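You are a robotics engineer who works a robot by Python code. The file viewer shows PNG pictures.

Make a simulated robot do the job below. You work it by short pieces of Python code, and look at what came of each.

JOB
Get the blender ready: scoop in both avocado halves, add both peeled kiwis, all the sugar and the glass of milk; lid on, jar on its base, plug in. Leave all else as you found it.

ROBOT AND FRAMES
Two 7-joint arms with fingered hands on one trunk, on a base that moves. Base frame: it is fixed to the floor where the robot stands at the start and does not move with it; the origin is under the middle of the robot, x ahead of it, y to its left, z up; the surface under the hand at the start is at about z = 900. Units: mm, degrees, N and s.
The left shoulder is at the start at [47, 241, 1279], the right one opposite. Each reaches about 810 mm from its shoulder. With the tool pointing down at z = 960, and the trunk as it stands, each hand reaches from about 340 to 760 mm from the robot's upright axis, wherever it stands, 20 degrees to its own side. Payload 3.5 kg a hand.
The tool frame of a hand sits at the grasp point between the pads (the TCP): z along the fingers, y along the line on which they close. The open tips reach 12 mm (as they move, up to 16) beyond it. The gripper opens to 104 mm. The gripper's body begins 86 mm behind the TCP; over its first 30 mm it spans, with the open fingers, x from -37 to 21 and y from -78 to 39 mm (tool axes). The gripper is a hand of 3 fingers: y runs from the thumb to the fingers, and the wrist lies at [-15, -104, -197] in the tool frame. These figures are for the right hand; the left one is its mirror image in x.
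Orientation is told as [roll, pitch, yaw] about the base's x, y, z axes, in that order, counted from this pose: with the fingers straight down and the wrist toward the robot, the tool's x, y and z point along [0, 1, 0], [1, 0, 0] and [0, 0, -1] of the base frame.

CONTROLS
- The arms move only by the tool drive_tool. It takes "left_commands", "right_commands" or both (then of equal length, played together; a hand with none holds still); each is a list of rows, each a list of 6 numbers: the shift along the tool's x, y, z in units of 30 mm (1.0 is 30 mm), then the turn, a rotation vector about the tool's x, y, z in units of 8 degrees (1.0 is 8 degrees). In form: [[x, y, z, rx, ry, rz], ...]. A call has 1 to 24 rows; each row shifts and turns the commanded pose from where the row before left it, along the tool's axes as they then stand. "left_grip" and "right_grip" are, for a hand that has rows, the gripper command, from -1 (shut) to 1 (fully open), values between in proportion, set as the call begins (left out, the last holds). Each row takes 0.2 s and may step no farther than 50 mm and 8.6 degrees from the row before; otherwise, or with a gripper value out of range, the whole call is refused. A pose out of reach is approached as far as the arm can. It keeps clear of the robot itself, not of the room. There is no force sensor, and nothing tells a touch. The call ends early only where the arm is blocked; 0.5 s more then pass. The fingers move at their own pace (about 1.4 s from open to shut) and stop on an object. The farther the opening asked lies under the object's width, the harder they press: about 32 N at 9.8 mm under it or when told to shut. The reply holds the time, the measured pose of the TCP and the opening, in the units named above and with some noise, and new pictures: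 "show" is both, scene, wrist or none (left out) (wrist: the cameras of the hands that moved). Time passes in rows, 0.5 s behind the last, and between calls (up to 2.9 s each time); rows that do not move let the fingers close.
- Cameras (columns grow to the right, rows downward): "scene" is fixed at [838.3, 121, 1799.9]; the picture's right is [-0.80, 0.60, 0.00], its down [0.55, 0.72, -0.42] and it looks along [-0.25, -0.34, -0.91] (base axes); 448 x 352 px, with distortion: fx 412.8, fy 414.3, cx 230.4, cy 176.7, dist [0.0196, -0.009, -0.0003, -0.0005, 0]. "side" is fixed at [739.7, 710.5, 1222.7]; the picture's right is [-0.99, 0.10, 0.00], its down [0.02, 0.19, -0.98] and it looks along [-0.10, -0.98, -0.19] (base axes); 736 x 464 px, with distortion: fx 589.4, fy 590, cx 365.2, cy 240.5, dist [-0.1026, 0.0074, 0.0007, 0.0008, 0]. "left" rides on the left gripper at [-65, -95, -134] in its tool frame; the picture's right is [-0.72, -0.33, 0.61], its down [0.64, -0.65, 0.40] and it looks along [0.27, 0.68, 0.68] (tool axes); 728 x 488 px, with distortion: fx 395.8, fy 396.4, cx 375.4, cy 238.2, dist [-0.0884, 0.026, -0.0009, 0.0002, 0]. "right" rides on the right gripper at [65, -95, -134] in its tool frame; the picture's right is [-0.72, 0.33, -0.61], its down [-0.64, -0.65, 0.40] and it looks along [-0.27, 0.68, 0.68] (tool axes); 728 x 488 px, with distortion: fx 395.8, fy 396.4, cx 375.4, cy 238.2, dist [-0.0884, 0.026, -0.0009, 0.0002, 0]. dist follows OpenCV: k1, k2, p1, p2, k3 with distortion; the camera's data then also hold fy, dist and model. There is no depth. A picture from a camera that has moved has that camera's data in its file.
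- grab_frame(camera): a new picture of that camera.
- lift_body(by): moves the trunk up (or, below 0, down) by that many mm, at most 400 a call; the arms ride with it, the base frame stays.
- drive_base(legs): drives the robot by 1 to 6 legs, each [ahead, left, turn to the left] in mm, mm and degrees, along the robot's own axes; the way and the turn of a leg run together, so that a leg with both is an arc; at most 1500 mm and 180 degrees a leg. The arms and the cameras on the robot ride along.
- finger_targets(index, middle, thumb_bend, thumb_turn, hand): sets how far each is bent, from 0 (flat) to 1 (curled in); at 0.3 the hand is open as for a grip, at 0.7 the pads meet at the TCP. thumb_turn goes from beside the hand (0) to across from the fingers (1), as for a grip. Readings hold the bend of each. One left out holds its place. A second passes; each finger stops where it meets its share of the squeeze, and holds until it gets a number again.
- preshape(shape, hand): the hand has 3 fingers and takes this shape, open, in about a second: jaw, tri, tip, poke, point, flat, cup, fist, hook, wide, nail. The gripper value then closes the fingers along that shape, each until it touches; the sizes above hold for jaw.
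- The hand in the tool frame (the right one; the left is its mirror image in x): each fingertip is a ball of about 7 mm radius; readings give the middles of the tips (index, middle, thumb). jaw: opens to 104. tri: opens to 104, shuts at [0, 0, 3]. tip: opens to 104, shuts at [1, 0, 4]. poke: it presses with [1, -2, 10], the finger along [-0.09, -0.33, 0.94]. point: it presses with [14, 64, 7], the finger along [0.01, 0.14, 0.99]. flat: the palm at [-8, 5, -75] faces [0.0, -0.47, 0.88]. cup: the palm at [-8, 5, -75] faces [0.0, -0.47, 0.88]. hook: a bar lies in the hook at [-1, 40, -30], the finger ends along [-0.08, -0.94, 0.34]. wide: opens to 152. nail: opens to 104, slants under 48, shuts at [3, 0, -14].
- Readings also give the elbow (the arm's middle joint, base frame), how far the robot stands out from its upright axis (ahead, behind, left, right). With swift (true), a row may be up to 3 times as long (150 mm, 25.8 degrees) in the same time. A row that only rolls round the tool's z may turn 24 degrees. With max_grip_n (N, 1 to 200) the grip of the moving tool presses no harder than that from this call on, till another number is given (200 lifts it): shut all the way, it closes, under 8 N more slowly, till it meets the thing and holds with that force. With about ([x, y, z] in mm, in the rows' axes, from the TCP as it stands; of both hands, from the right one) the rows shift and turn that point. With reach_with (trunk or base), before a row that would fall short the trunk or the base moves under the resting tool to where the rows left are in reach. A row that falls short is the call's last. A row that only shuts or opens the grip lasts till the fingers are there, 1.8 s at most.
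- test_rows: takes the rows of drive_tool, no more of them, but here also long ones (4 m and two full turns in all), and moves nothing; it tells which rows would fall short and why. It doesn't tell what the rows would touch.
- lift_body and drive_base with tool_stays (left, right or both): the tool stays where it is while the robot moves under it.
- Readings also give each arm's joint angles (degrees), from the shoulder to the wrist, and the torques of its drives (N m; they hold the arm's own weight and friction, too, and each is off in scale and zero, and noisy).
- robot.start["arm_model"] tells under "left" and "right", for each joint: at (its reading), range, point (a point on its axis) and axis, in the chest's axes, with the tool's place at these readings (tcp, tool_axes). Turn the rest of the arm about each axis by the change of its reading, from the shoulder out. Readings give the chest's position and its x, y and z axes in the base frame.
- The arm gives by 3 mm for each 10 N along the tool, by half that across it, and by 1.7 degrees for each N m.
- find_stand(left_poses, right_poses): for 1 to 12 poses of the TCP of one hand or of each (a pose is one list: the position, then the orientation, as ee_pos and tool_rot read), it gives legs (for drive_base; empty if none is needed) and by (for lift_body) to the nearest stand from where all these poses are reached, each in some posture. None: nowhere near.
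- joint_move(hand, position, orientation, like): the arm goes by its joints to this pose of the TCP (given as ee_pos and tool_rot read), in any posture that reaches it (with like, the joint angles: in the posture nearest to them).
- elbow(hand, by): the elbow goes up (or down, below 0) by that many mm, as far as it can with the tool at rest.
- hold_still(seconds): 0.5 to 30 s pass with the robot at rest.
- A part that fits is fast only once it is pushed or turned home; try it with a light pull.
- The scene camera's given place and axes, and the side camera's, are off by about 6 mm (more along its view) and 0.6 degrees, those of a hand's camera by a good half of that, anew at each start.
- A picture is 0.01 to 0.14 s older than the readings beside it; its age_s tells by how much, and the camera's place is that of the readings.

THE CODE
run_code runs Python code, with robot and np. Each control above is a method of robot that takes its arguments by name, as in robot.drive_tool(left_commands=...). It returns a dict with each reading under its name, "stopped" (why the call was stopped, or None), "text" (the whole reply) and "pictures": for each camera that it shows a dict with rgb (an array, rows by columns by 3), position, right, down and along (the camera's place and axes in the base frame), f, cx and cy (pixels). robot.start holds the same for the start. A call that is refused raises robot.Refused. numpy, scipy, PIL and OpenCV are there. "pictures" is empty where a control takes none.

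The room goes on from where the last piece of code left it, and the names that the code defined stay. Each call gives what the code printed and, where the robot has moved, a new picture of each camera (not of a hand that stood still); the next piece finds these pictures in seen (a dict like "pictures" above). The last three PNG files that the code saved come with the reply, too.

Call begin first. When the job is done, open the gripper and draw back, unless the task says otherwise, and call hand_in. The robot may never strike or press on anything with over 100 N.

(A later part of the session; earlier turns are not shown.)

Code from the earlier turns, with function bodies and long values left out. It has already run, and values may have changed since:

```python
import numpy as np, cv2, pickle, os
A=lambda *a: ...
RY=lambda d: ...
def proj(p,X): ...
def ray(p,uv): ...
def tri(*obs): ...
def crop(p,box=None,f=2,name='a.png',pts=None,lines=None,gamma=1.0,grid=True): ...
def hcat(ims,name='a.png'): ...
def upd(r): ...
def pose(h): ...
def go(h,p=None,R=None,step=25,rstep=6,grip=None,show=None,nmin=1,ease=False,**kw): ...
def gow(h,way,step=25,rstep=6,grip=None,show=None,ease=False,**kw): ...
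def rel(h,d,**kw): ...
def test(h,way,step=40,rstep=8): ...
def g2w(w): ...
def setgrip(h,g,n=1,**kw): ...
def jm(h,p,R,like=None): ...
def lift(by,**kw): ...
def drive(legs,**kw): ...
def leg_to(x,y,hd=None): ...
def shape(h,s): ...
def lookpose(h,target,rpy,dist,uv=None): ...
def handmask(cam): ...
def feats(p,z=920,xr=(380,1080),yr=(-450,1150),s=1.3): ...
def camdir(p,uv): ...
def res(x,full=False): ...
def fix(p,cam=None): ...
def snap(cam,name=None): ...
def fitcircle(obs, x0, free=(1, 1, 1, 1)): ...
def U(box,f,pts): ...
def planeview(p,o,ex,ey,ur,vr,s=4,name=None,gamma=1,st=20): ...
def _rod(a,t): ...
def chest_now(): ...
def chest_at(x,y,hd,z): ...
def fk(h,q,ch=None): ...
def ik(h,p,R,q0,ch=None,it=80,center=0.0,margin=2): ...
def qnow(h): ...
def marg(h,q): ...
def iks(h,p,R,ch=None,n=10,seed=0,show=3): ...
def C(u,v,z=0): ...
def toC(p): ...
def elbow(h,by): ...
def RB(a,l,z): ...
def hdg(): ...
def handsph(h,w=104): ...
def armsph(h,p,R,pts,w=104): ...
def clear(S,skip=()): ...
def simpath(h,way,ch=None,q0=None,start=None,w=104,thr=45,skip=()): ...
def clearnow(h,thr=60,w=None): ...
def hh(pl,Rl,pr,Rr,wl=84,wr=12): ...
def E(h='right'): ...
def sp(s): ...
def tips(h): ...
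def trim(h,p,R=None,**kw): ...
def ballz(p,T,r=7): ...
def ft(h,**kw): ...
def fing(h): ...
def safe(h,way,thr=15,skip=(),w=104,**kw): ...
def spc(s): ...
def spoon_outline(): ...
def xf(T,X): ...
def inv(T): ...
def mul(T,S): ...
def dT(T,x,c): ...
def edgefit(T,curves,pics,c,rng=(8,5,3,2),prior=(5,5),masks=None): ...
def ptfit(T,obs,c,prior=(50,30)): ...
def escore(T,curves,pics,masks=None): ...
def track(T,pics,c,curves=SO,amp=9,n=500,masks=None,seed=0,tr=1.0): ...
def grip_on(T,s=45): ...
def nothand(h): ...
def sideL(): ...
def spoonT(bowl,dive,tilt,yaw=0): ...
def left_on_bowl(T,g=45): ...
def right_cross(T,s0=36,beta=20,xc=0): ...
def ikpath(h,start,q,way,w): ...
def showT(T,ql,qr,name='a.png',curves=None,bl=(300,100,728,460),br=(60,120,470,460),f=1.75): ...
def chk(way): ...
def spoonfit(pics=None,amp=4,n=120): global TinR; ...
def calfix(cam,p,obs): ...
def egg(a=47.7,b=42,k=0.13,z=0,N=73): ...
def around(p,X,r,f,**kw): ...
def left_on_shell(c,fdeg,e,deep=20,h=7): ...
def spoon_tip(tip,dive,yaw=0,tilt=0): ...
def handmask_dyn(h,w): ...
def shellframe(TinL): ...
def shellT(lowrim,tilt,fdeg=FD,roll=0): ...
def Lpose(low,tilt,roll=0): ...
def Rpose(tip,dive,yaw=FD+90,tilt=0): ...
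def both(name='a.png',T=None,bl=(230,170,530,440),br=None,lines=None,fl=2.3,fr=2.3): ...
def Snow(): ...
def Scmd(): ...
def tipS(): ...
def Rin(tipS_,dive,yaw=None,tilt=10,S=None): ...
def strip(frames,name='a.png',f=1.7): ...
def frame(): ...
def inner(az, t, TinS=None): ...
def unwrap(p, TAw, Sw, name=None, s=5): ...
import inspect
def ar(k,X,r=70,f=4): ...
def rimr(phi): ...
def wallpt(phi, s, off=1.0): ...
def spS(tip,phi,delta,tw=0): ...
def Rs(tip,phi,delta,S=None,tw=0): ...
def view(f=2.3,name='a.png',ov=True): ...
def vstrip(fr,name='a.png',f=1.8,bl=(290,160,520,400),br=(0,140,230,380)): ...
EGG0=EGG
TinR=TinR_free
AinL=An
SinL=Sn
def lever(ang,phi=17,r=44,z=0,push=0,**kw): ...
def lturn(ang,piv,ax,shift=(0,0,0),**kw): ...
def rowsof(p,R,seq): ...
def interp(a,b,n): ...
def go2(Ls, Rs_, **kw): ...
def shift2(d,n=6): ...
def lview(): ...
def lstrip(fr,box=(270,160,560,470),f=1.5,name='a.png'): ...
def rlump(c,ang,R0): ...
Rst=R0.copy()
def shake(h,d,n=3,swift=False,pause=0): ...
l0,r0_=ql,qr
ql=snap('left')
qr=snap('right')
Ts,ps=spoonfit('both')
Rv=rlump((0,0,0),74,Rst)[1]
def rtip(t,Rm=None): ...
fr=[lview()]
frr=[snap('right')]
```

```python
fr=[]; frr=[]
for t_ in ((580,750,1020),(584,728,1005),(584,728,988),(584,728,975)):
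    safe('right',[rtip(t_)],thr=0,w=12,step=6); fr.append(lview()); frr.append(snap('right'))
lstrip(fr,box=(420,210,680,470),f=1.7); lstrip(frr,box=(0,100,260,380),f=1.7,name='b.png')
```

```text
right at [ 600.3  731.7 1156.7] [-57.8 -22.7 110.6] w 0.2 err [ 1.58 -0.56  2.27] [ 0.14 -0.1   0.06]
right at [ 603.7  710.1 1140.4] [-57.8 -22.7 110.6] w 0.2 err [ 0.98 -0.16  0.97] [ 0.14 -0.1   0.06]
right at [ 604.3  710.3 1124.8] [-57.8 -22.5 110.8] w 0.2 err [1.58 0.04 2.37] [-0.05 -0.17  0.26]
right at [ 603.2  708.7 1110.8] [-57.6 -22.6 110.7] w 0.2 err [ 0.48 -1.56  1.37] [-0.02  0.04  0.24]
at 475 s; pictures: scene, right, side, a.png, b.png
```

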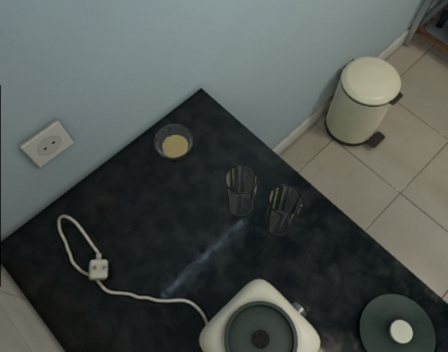

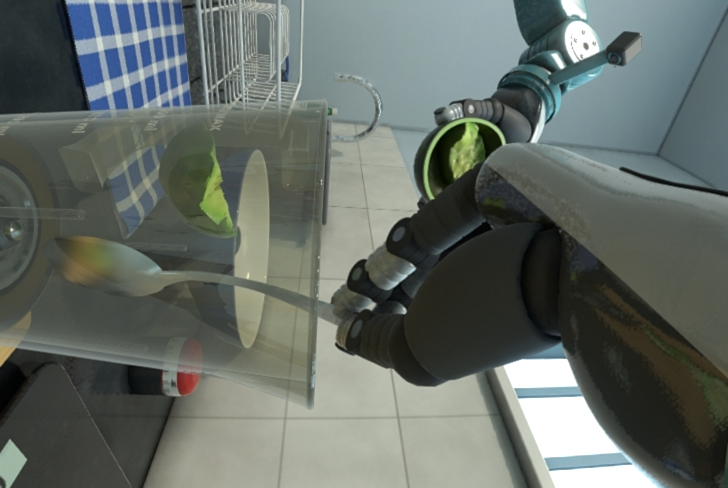

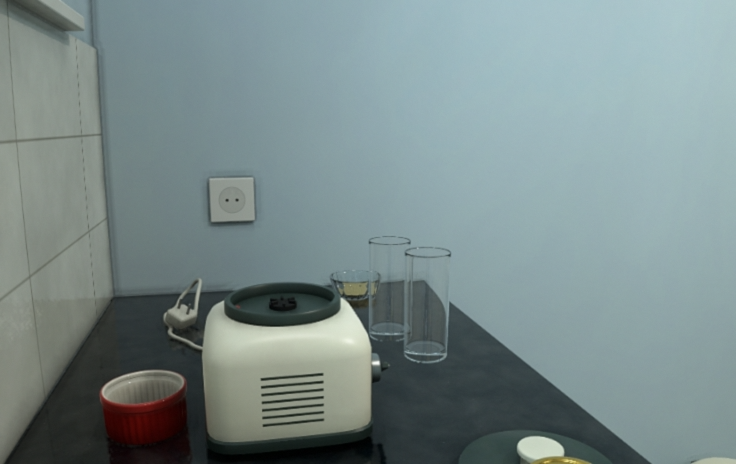

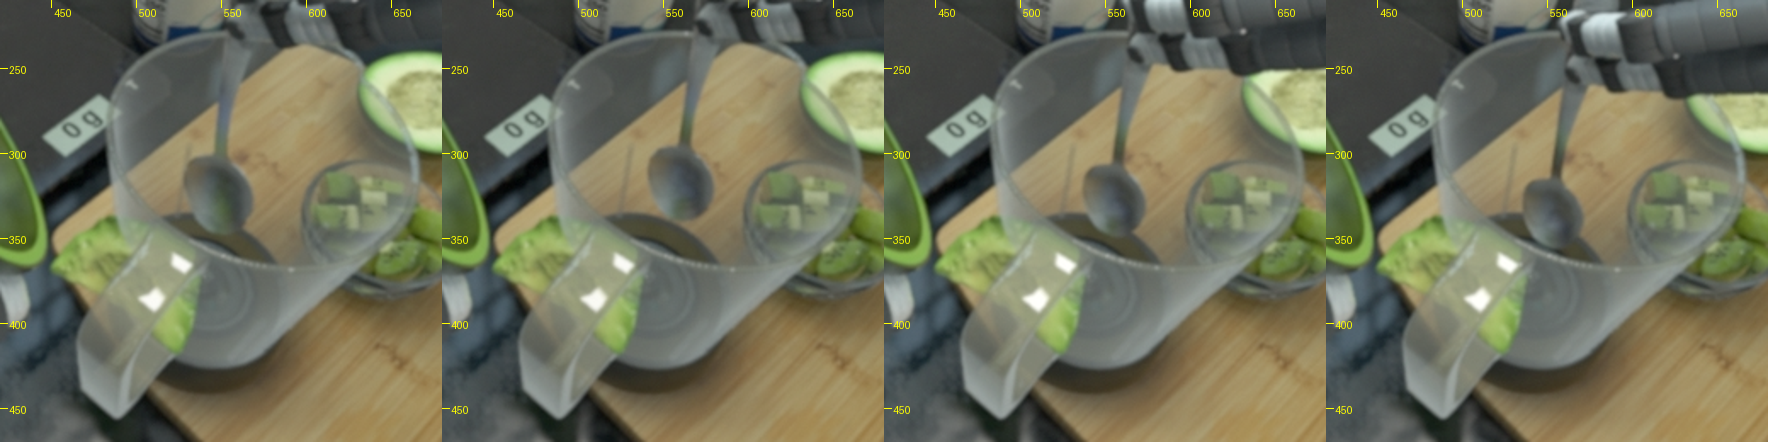

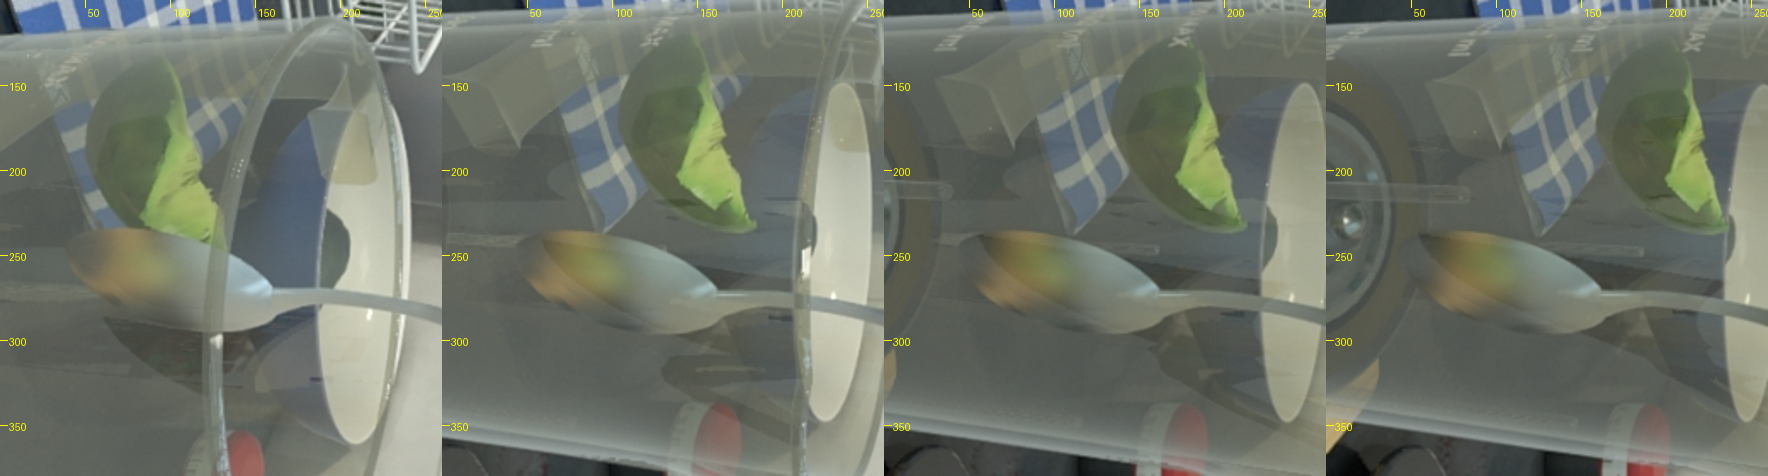

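```python
ql=fr[-1]; qr=frr[-1]
hcat([crop(ql,(430,300,590,460),5,None,gamma=.8),crop(qr,(120,100,280,260),5,None,gamma=.8)],'a.png')
for uvl,uvr in (((450,367),(237,235)),((525,415),(200,125))):
    try:
        X_=tri((ql,uvl),(qr,uvr)); print(X_)
    except Exception as e:
        X_=tri((ql,*uvl),(qr,*uvr)); print(X_)
safe('right',[rtip((582,735,1065))],thr=0,w=12,step=15)
```

```text
(array([ 611.51,  819.64, 1030.85]), [9.8, 9.8])
(array([ 544.62,  796.72, 1022.36]), [0.9, 0.9])
right at [ 602.6  716.6 1199.7] [-57.6 -22.6 110.6] w 0.2 err [ 1.88 -0.66  0.27] [-0.02  0.04  0.14]
at 477 s; pictures: scene, right, side, a.png
```

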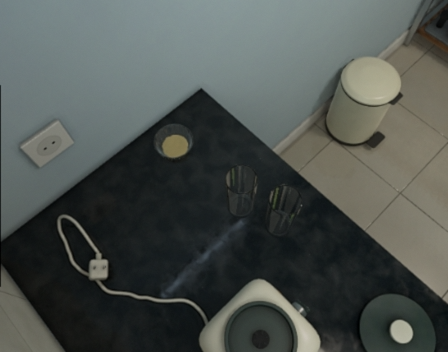

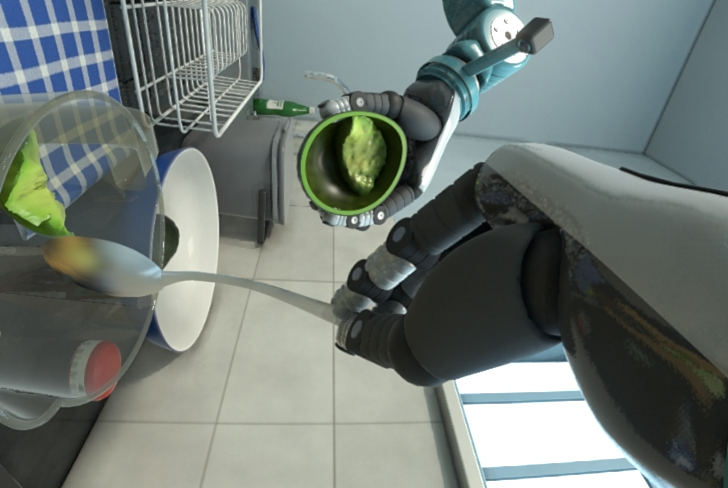

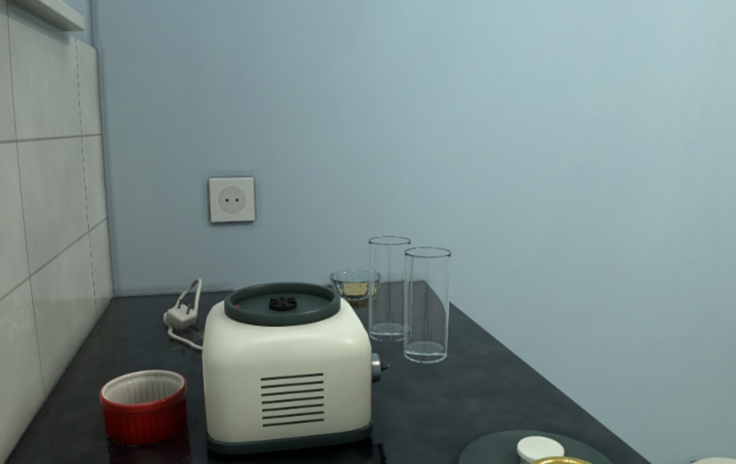

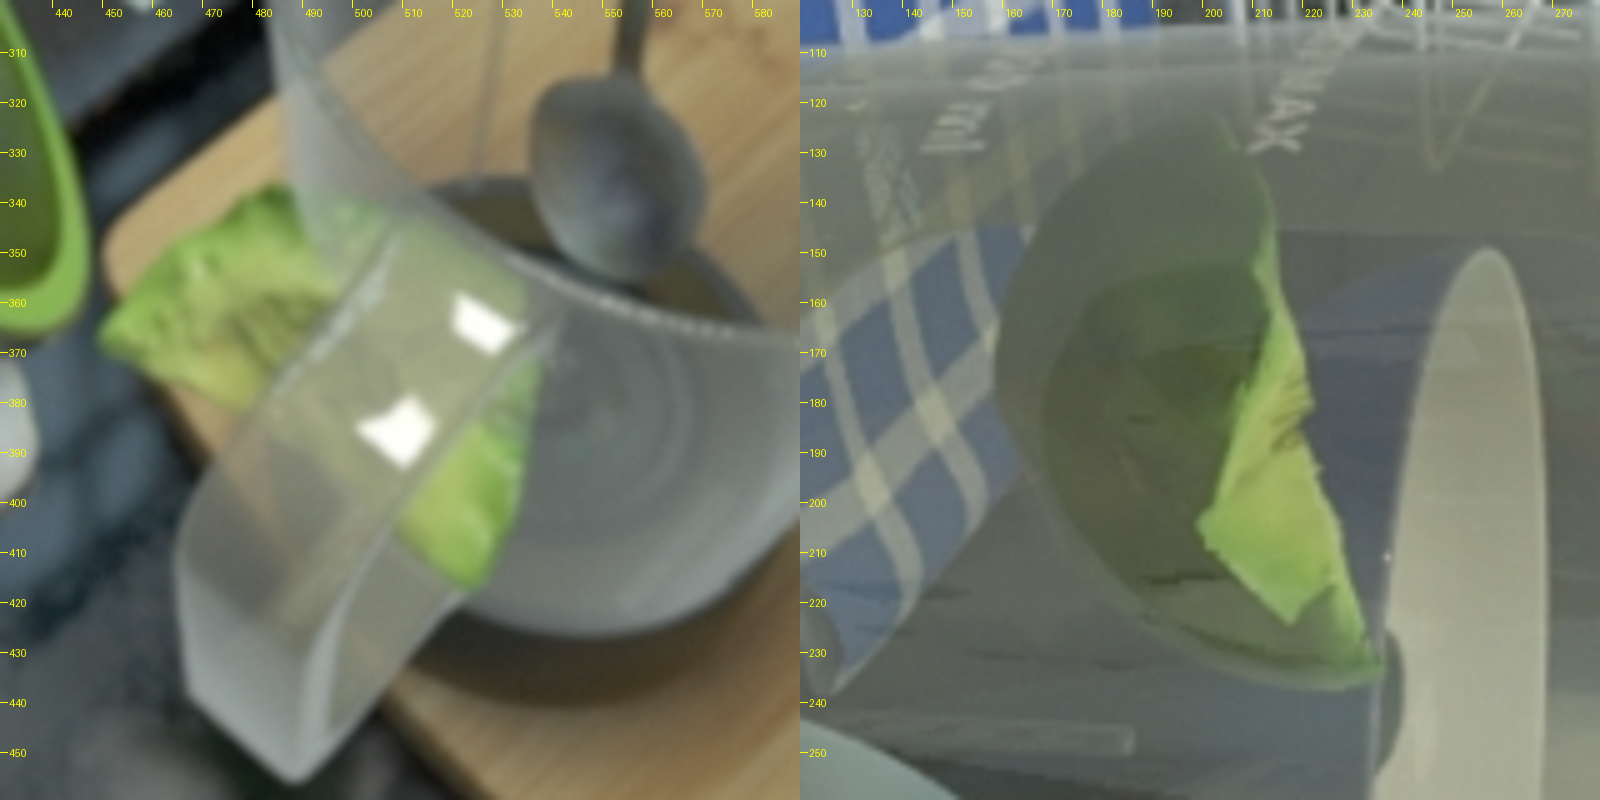

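```python
Ts,ps=spoonfit('both')
safe('right',[rtip((582,773,1060))],thr=0,w=12,step=12)
fr=[]; frr=[]
for t_ in ((582,772,1030),(582,770,1005),(582,768,985),(582,767,970)):
    safe('right',[rtip(t_)],thr=-8,w=12,step=6); fr.append(lview()); frr.append(snap('right'))
lstrip(fr,box=(420,210,680,470),f=1.7); lstrip(frr,box=(0,100,260,380),f=1.7,name='b.png')
```

```text
tip in tool [117.38 -35.05  60.18] normal [0.18 0.96 0.22] grip at [33.08 -0.96  6.36] score 7.1
right at [ 601.3  761.9 1196.2] [-57.6 -22.6 110.6] w 0.2 err [1.73 1.7  1.46] [-0.02  0.04  0.14]
right at [ 598.7  758.9 1166.2] [-57.7 -22.5 110.6] w 0.2 err [-0.87 -0.3   1.46] [-0.08 -0.08  0.1 ]
right at [ 599.2  757.3 1141.8] [-57.7 -22.6 110.6] w 0.2 err [-0.37  0.1   2.06] [ 0.01 -0.05  0.1 ]
right at [ 600.5  755.6 1119.9] [-57.6 -22.7 110.6] w 0.2 err [0.93 0.4  0.16] [0.07 0.07 0.14]
right at [ 601.2  753.5 1106.9] [-57.8 -22.7 110.7] w 0.2 err [ 1.63 -0.7   2.16] [ 0.14 -0.1   0.16]
at 483 s; pictures: scene, right, side, a.png, b.png
```

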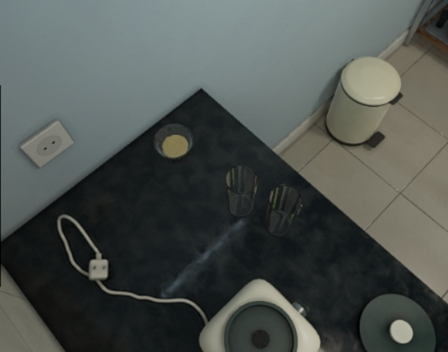

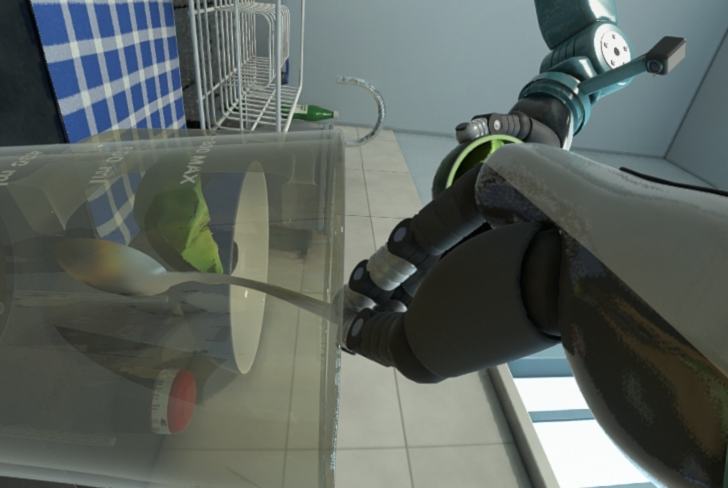

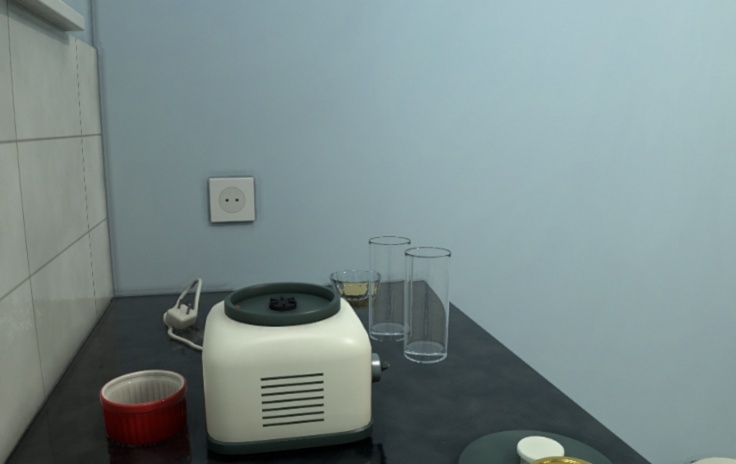

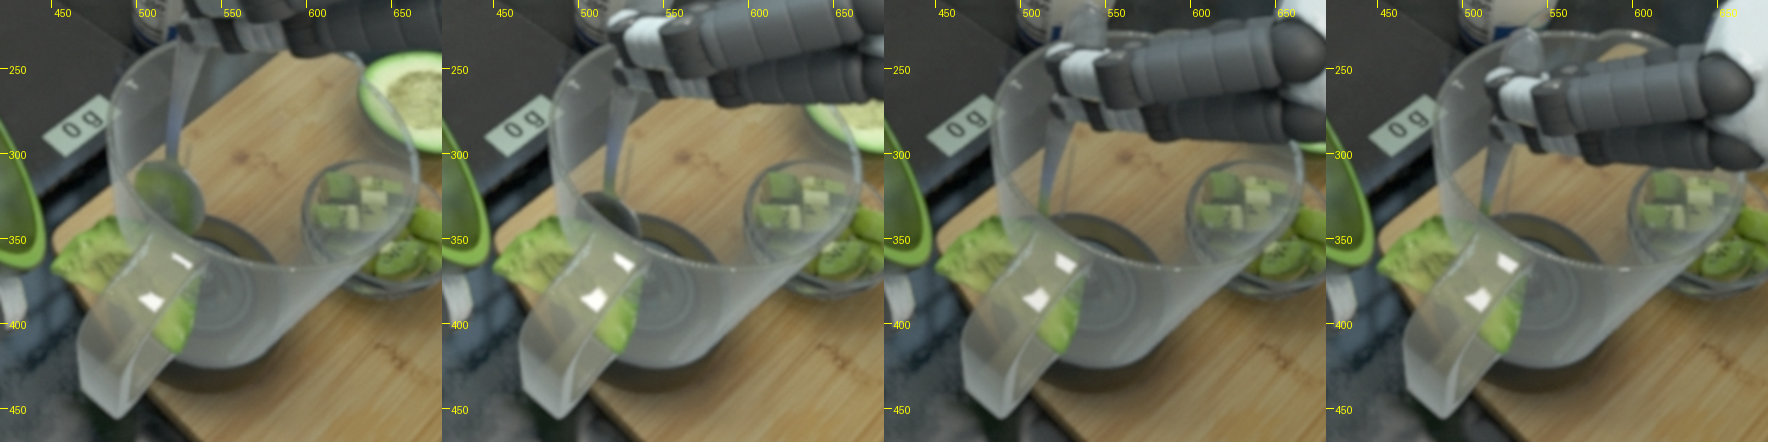

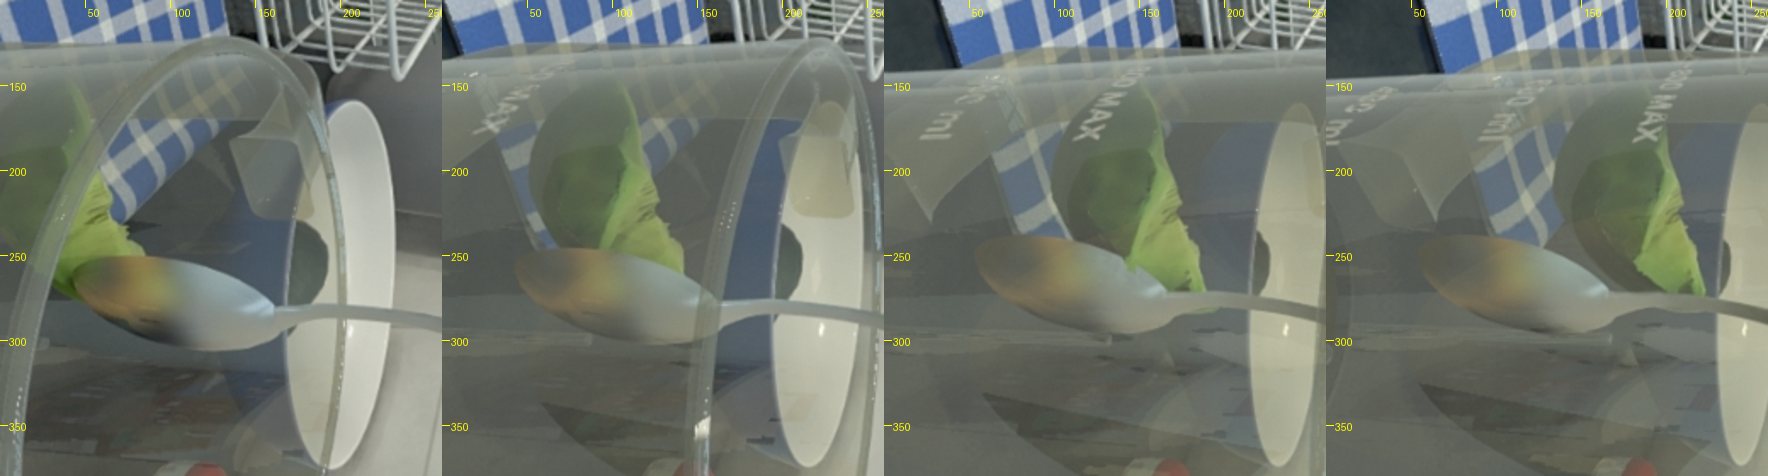

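```python
safe('right',[rtip((582,745,975)),rtip((582,745,1060))],thr=-8,w=12,step=15)
Ts,ps=spoonfit('both')
safe('right',[rtip((578,780,1058))],thr=0,w=12,step=12)
fr=[]; frr=[]
for t_ in ((578,779.5,1030),(578,778,1010),(578,776,990),(578,774.5,972)):
    safe('right',[rtip(t_)],thr=-8,w=12,step=5); fr.append(lview()); frr.append(snap('right'))
lstrip(fr,box=(420,210,680,470),f=1.7); lstrip(frr,box=(0,100,260,380),f=1.7,name='b.png')
```

```text
right at [ 599.7  731.3 1196.3] [-57.6 -22.8 110.5] w 0.2 err [ 0.13 -0.9   1.56] [0.17 0.11 0.04]
tip in tool [115.7  -30.67  64.37] normal [0.18 0.97 0.16] grip at [33.72  0.07  6.2 ] score 7.3
right at [ 593.5  760.7 1194.1] [-57.7 -22.6 110.7] w 0.2 err [ 0.56 -0.86  2.28] [ 0.01 -0.05  0.2 ]
right at [ 594.8  760.2 1165.1] [-57.7 -22.7 110.7] w 0.2 err [ 1.86 -0.86  1.28] [ 0.1  -0.01  0.2 ]
right at [ 593.3  758.4 1145.2] [-57.6 -22.7 110.6] w 0.2 err [ 0.36 -1.16  1.38] [0.07 0.07 0.14]
right at [ 594.5  756.6 1123.9] [-57.6 -22.7 110.6] w 0.2 err [ 1.56 -0.96  0.08] [0.07 0.07 0.14]
right at [ 593.6  752.7 1105.8] [-57.6 -22.7 110.6] w 0.2 err [ 0.66 -3.36 -0.02] [0.07 0.07 0.14]
at 492 s; pictures: scene, right, side, a.png, b.png
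```

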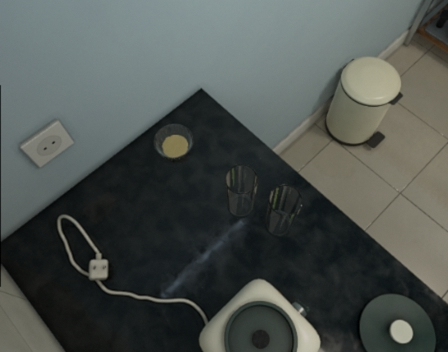

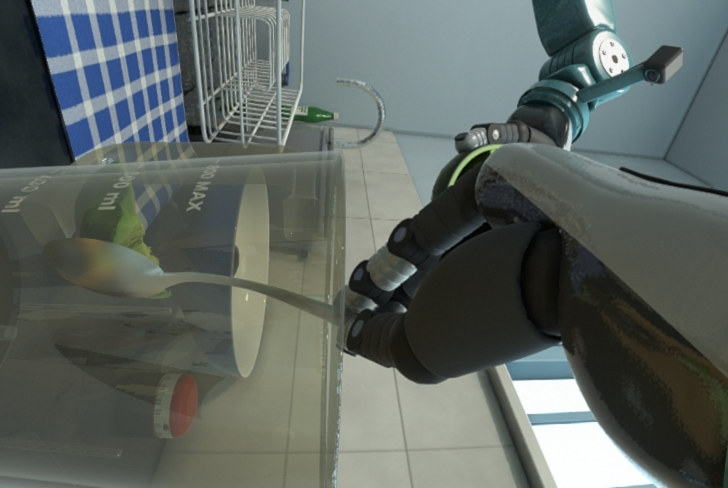

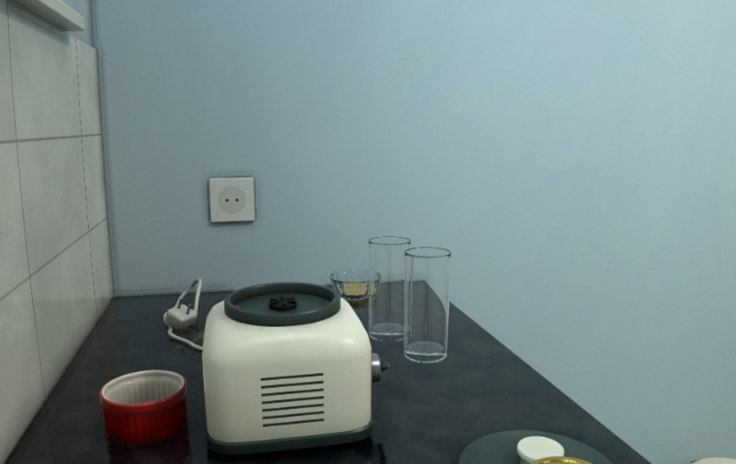

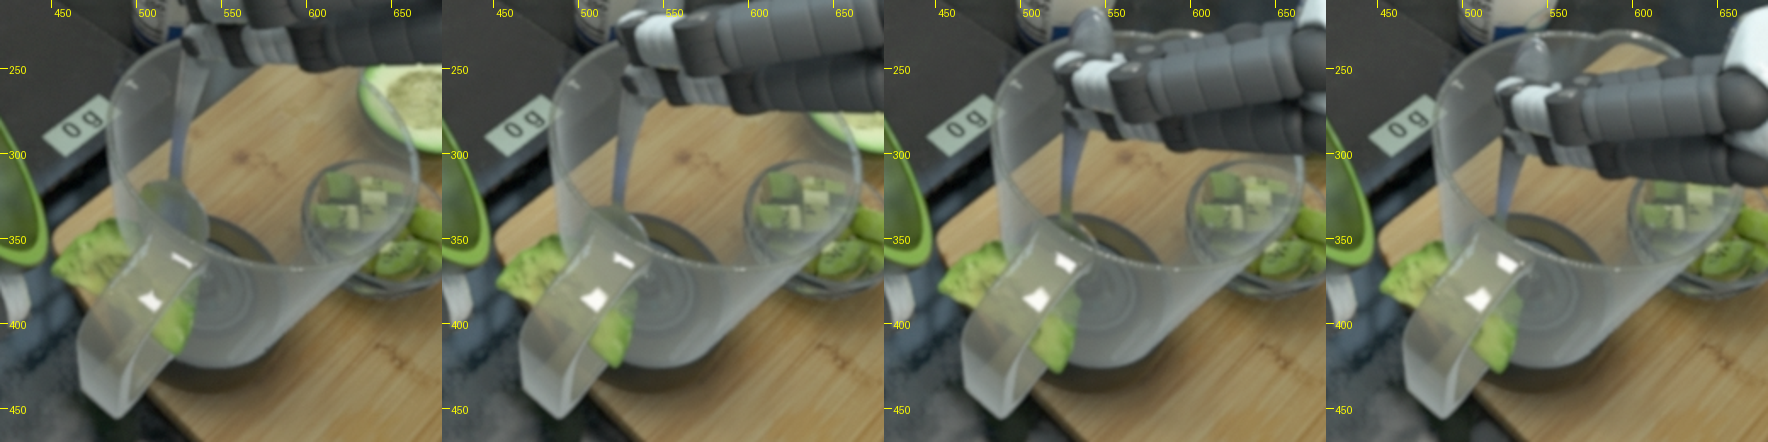

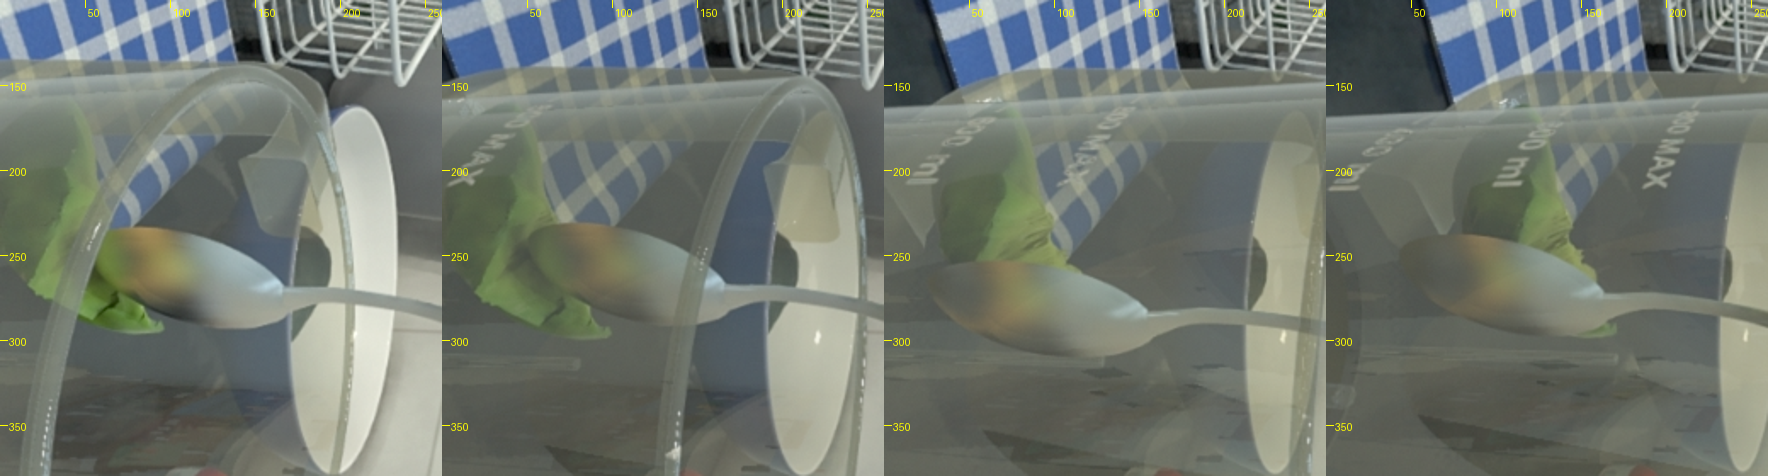

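```python
def tipfrom(pic,uv):
    # intersect ray with sphere about the grip point
    o,d_=pic['position'],ray(pic,*uv) if len(inspect.signature(ray).parameters)>=3 else ray(pic,uv)
    d_=A(d_).reshape(-1)[-3:] if not isinstance(d_,tuple) else A(d_[-1]); g=xf(mul(pic['tool'],TinR),A(34,0,6))[0]; Lg=134.; b=d_@(g-o); c2=(g-o)@(g-o)-Lg**2
    return o+d_*(b+np.sqrt(b*b-c2))
for pic,uv in zip(frr,((53,243),(51,243),(27,264),(42,250))):
    print(tipfrom(pic,uv), xf(mul(pic['tool'],TinR),A(168,0,7.7))[0], proj(pic,xf(mul(pic['tool'],TinR),A(168,0,7.7)))[0])
safe('right',[rtip((582,745,975)),rtip((582,740,1110))],thr=-8,w=12,step=15)
ql=snap('left'); qr=snap('right')
# look down into the jar from the left camera later
hcat([crop(ql,(420,210,680,470),3,None,gamma=.8),crop(qr,(0,60,260,320),3,None,gamma=.8)],'a.png')
```

```text
[ 574.73  778.72 1033.12] [ 580.46  779.26 1032.3 ] [ 55.12 254.29]
[ 571.52  774.92 1011.55] [ 577.78  776.54 1010.75] [ 55.12 254.29]
[575.18 759.57 989.58] [579.07 774.93 990.2 ] [ 55.12 254.29]
[573.01 766.77 973.12] [578.59 773.49 972.99] [ 55.12 254.29]
right at [ 598.5  719.7 1245.7] [-57.6 -22.6 110.6] w 0.2 err [ 1.56 -1.86  1.88] [-0.02  0.04  0.14]
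at 495 s; pictures: scene, right, side, a.png
```

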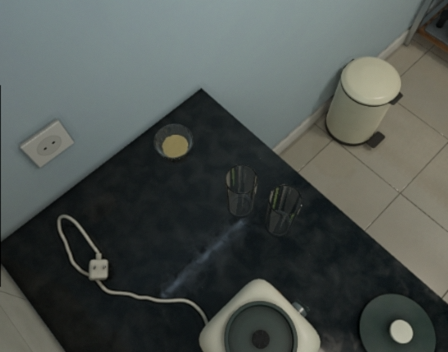

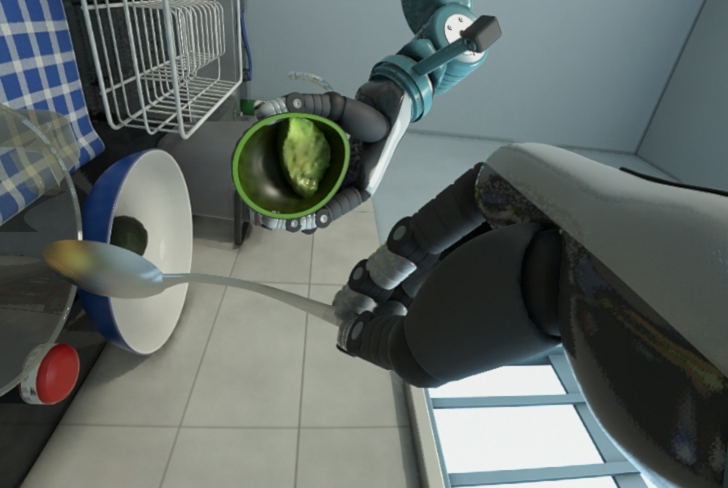

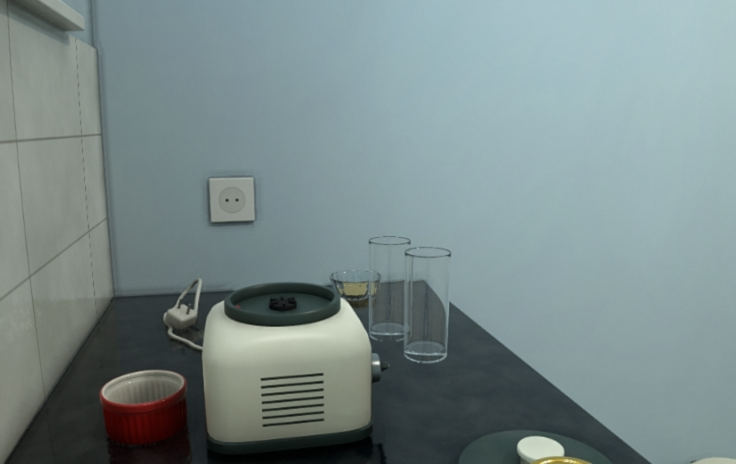

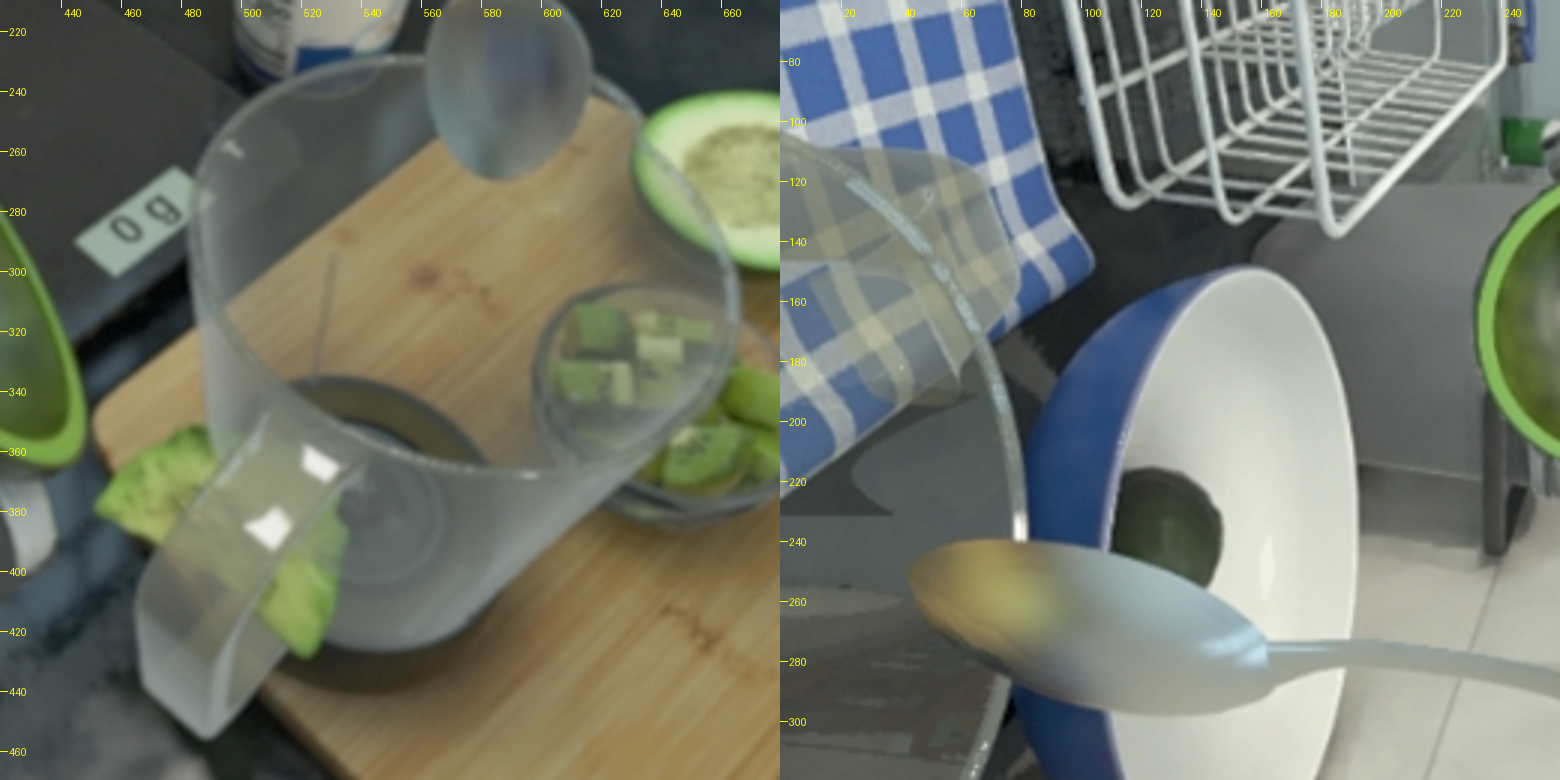

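```python
safe('right',[rtip((582,760,1150),rlump((0,0,0),70,Rst)[1])],thr=10,w=12,step=15); print(hh(*pose('left'),*pose('right')))
ql=snap('left'); qr=snap('right'); MK=[nothand('left'),nothand('right')]
res=[]
for sy in (1.0,0.95):
    EG=[EGG0[0]*A(1.0,sy,1)]
    for ang in (18,28):
        Sr=mul(mul(ql['tool'],SinL),(A(0,0,0),RY(ang))); Ti=mul(Sr,mul(inv(SinL),AinL))
        Tq=track(Ti,[ql,qr],A(0,0,0),curves=EG,amp=10,n=400,masks=MK,tr=3); res.append((escore(Tq,EG,[ql,qr],MK),sy,Tq))
res.sort(key=lambda t_:-t_[0]); print([(round(r_[0],2),r_[1]) for r_ in res]); _,sy,Tq=res[0]; EG=[EGG0[0]*A(1.0,sy,1)]
L_=[xf(Tq,EG[0])]; c_=proj(qr,Tq[0])[0]
hcat([crop(ql,(270,180,480,390),4,None,gamma=.8,lines=L_),crop(qr,(int(c_[0])-105,int(c_[1])-105,int(c_[0])+105,int(c_[1])+105),4,None,gamma=.8,lines=L_)],'a.png')
print(mul(inv(ql['tool']),Tq))
```

```text
right at [ 596.9  731.2 1282. ] [-59.2 -26.4 111.3] w 0.2 err [-0.04 -1.07 -0.21] [0.05 0.02 0.18]
(134, 'hand6', 'hand8')
edgefit n 103 med px 0.57
score 6.35
edgefit n 99 med px 0.55
score 6.11
edgefit n 102 med px 0.77
score 6.22
edgefit n 100 med px 0.63
score 6.35
[(np.float64(6.35), 0.95), (np.float64(6.35), 1.0), (np.float64(6.22), 0.95), (np.float64(6.11), 1.0)]
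(array([-11.08,   3.48, -15.38]), array([[-0.32,  0.18, -0.93],
       [-0.42, -0.91, -0.03],
       [-0.85,  0.38,  0.36]]))
at 496 s; pictures: scene, right, side, a.png
```

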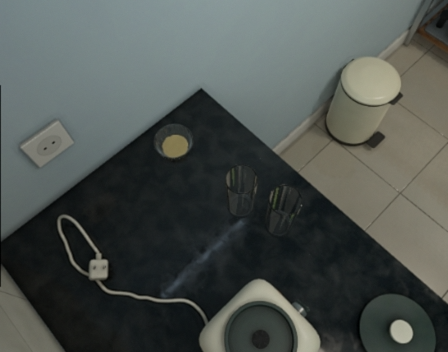

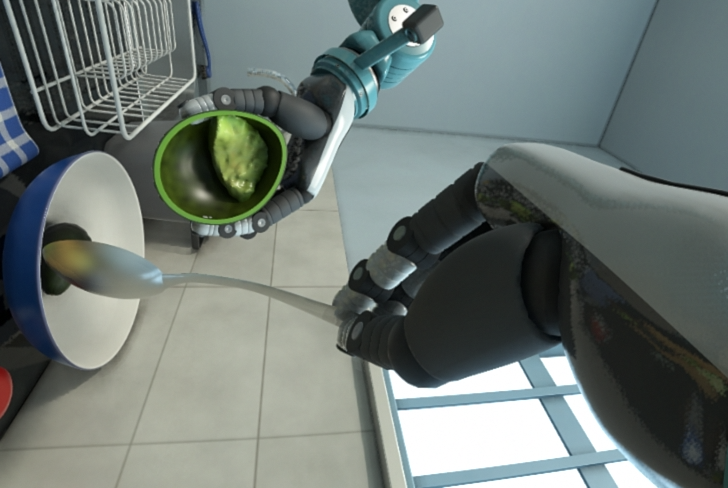

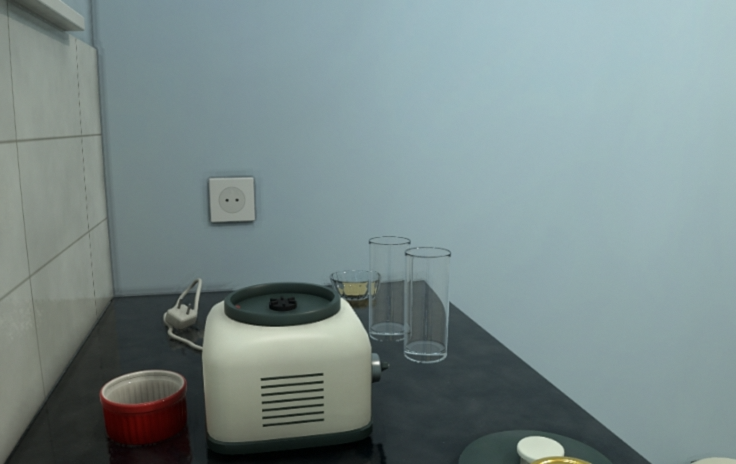

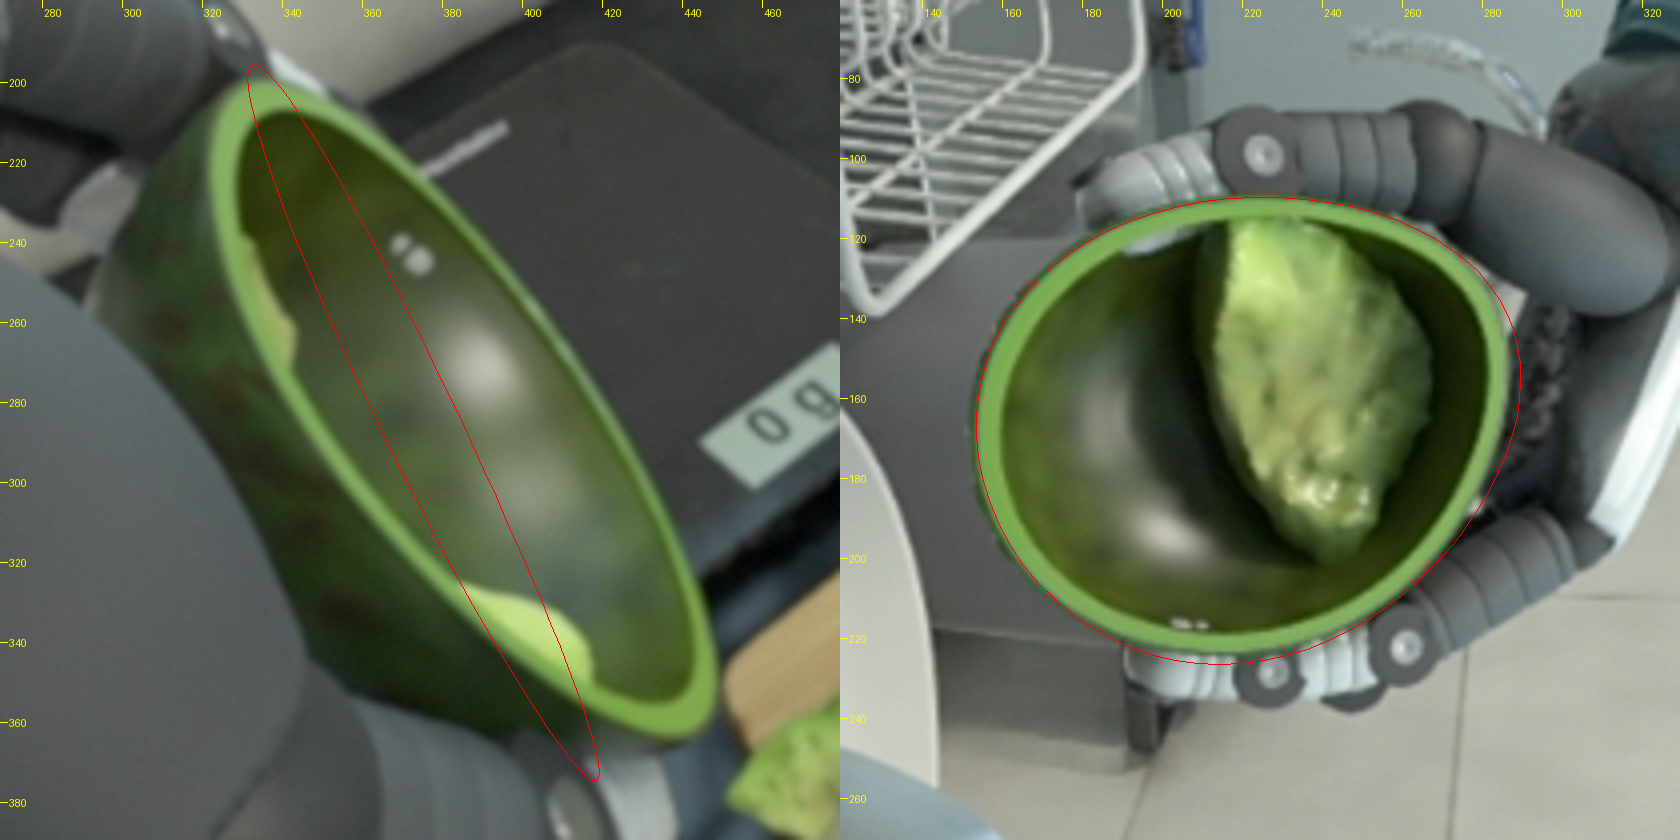

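```python
from scipy.optimize import least_squares
def d2curve(uv,cv):
    a_=cv[:-1]; b_=cv[1:]; ab=b_-a_; t_=np.clip(((uv[:,None]-a_)*ab).sum(-1)/((ab*ab).sum(-1)+1e-9),0,1)
    return np.linalg.norm(uv[:,None]-(a_+t_[...,None]*ab),axis=-1).min(1)
def curvefit(T0_,curve,obs,scale=True,wsc=15):
    def mk(v): return dT(T0_,v[:6],A(0,0,0)),curve*A(1+v[6],1+v[7],1)
    def f_(v):
        Tt,cv=mk(v); return np.concatenate([d2curve(np.array(uv,float),proj(pc,xf(Tt,cv))) for pc,uv in obs]+[v[6:]*(wsc if scale else 1e4),v[:6]*0.01])
    s_=least_squares(f_,np.zeros(8),loss='soft_l1',x_scale=[1,1,1,1,1,1,.02,.02]); print('rms',np.sqrt(np.mean(s_.fun**2)).round(2),'scale',(1+s_.x[6:]).round(3)); return mk(s_.x)
ptsL=[(322,215),(325,202),(335,199),(348,205),(370,222),(395,248),(420,282),(438,313),(448,340),(446,357),(435,364),(420,360),(400,349),(380,331),(360,306),(340,275),(327,245)]
ptsR=[(153,168),(158,145),(175,125),(200,113),(225,110),(250,113),(272,124),(284,142),(286,162),(278,186),(262,206),(240,219),(215,223),(188,219),(166,203),(156,185)]
Sr=mul(mul(ql['tool'],SinL),(A(0,0,0),RY(18))); Tq,cv=curvefit(mul(Sr,mul(inv(SinL),AinL)),EGG0[0],[(ql,ptsL),(qr,ptsR)])
AinL=mul(inv(ql['tool']),Tq); EGG=[cv]; SinL=shellframe(AinL); print(AinL,SinL); S=mul(ql['tool'],SinL)
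L_=[xf(Tq,cv)]
hcat([crop(ql,(270,180,480,390),3,None,gamma=.8,lines=L_),crop(qr,(int(c_[0])-105,int(c_[1])-105,int(c_[0])+105,int(c_[1])+105),3,None,gamma=.8,lines=L_),unwrap(qr,Tq,S,s=6)],'a.png')
print(xf(inv(S),qr['position']))
```

```text
rms 1.26 scale [0.99 0.92]
(array([-16.4 ,   2.06, -13.7 ]), array([[-0.09,  0.1 , -0.99],
       [-0.36, -0.93, -0.06],
       [-0.93,  0.35,  0.12]])) (array([-16.4 ,   2.06, -13.7 ]), array([[ 0.12, -0.06, -0.99],
       [ 0.01,  1.  , -0.06],
       [ 0.99,  0.  ,  0.12]]))
[[ 82.11 -21.01 277.98]]
at 496 s; pictures: a.png
```

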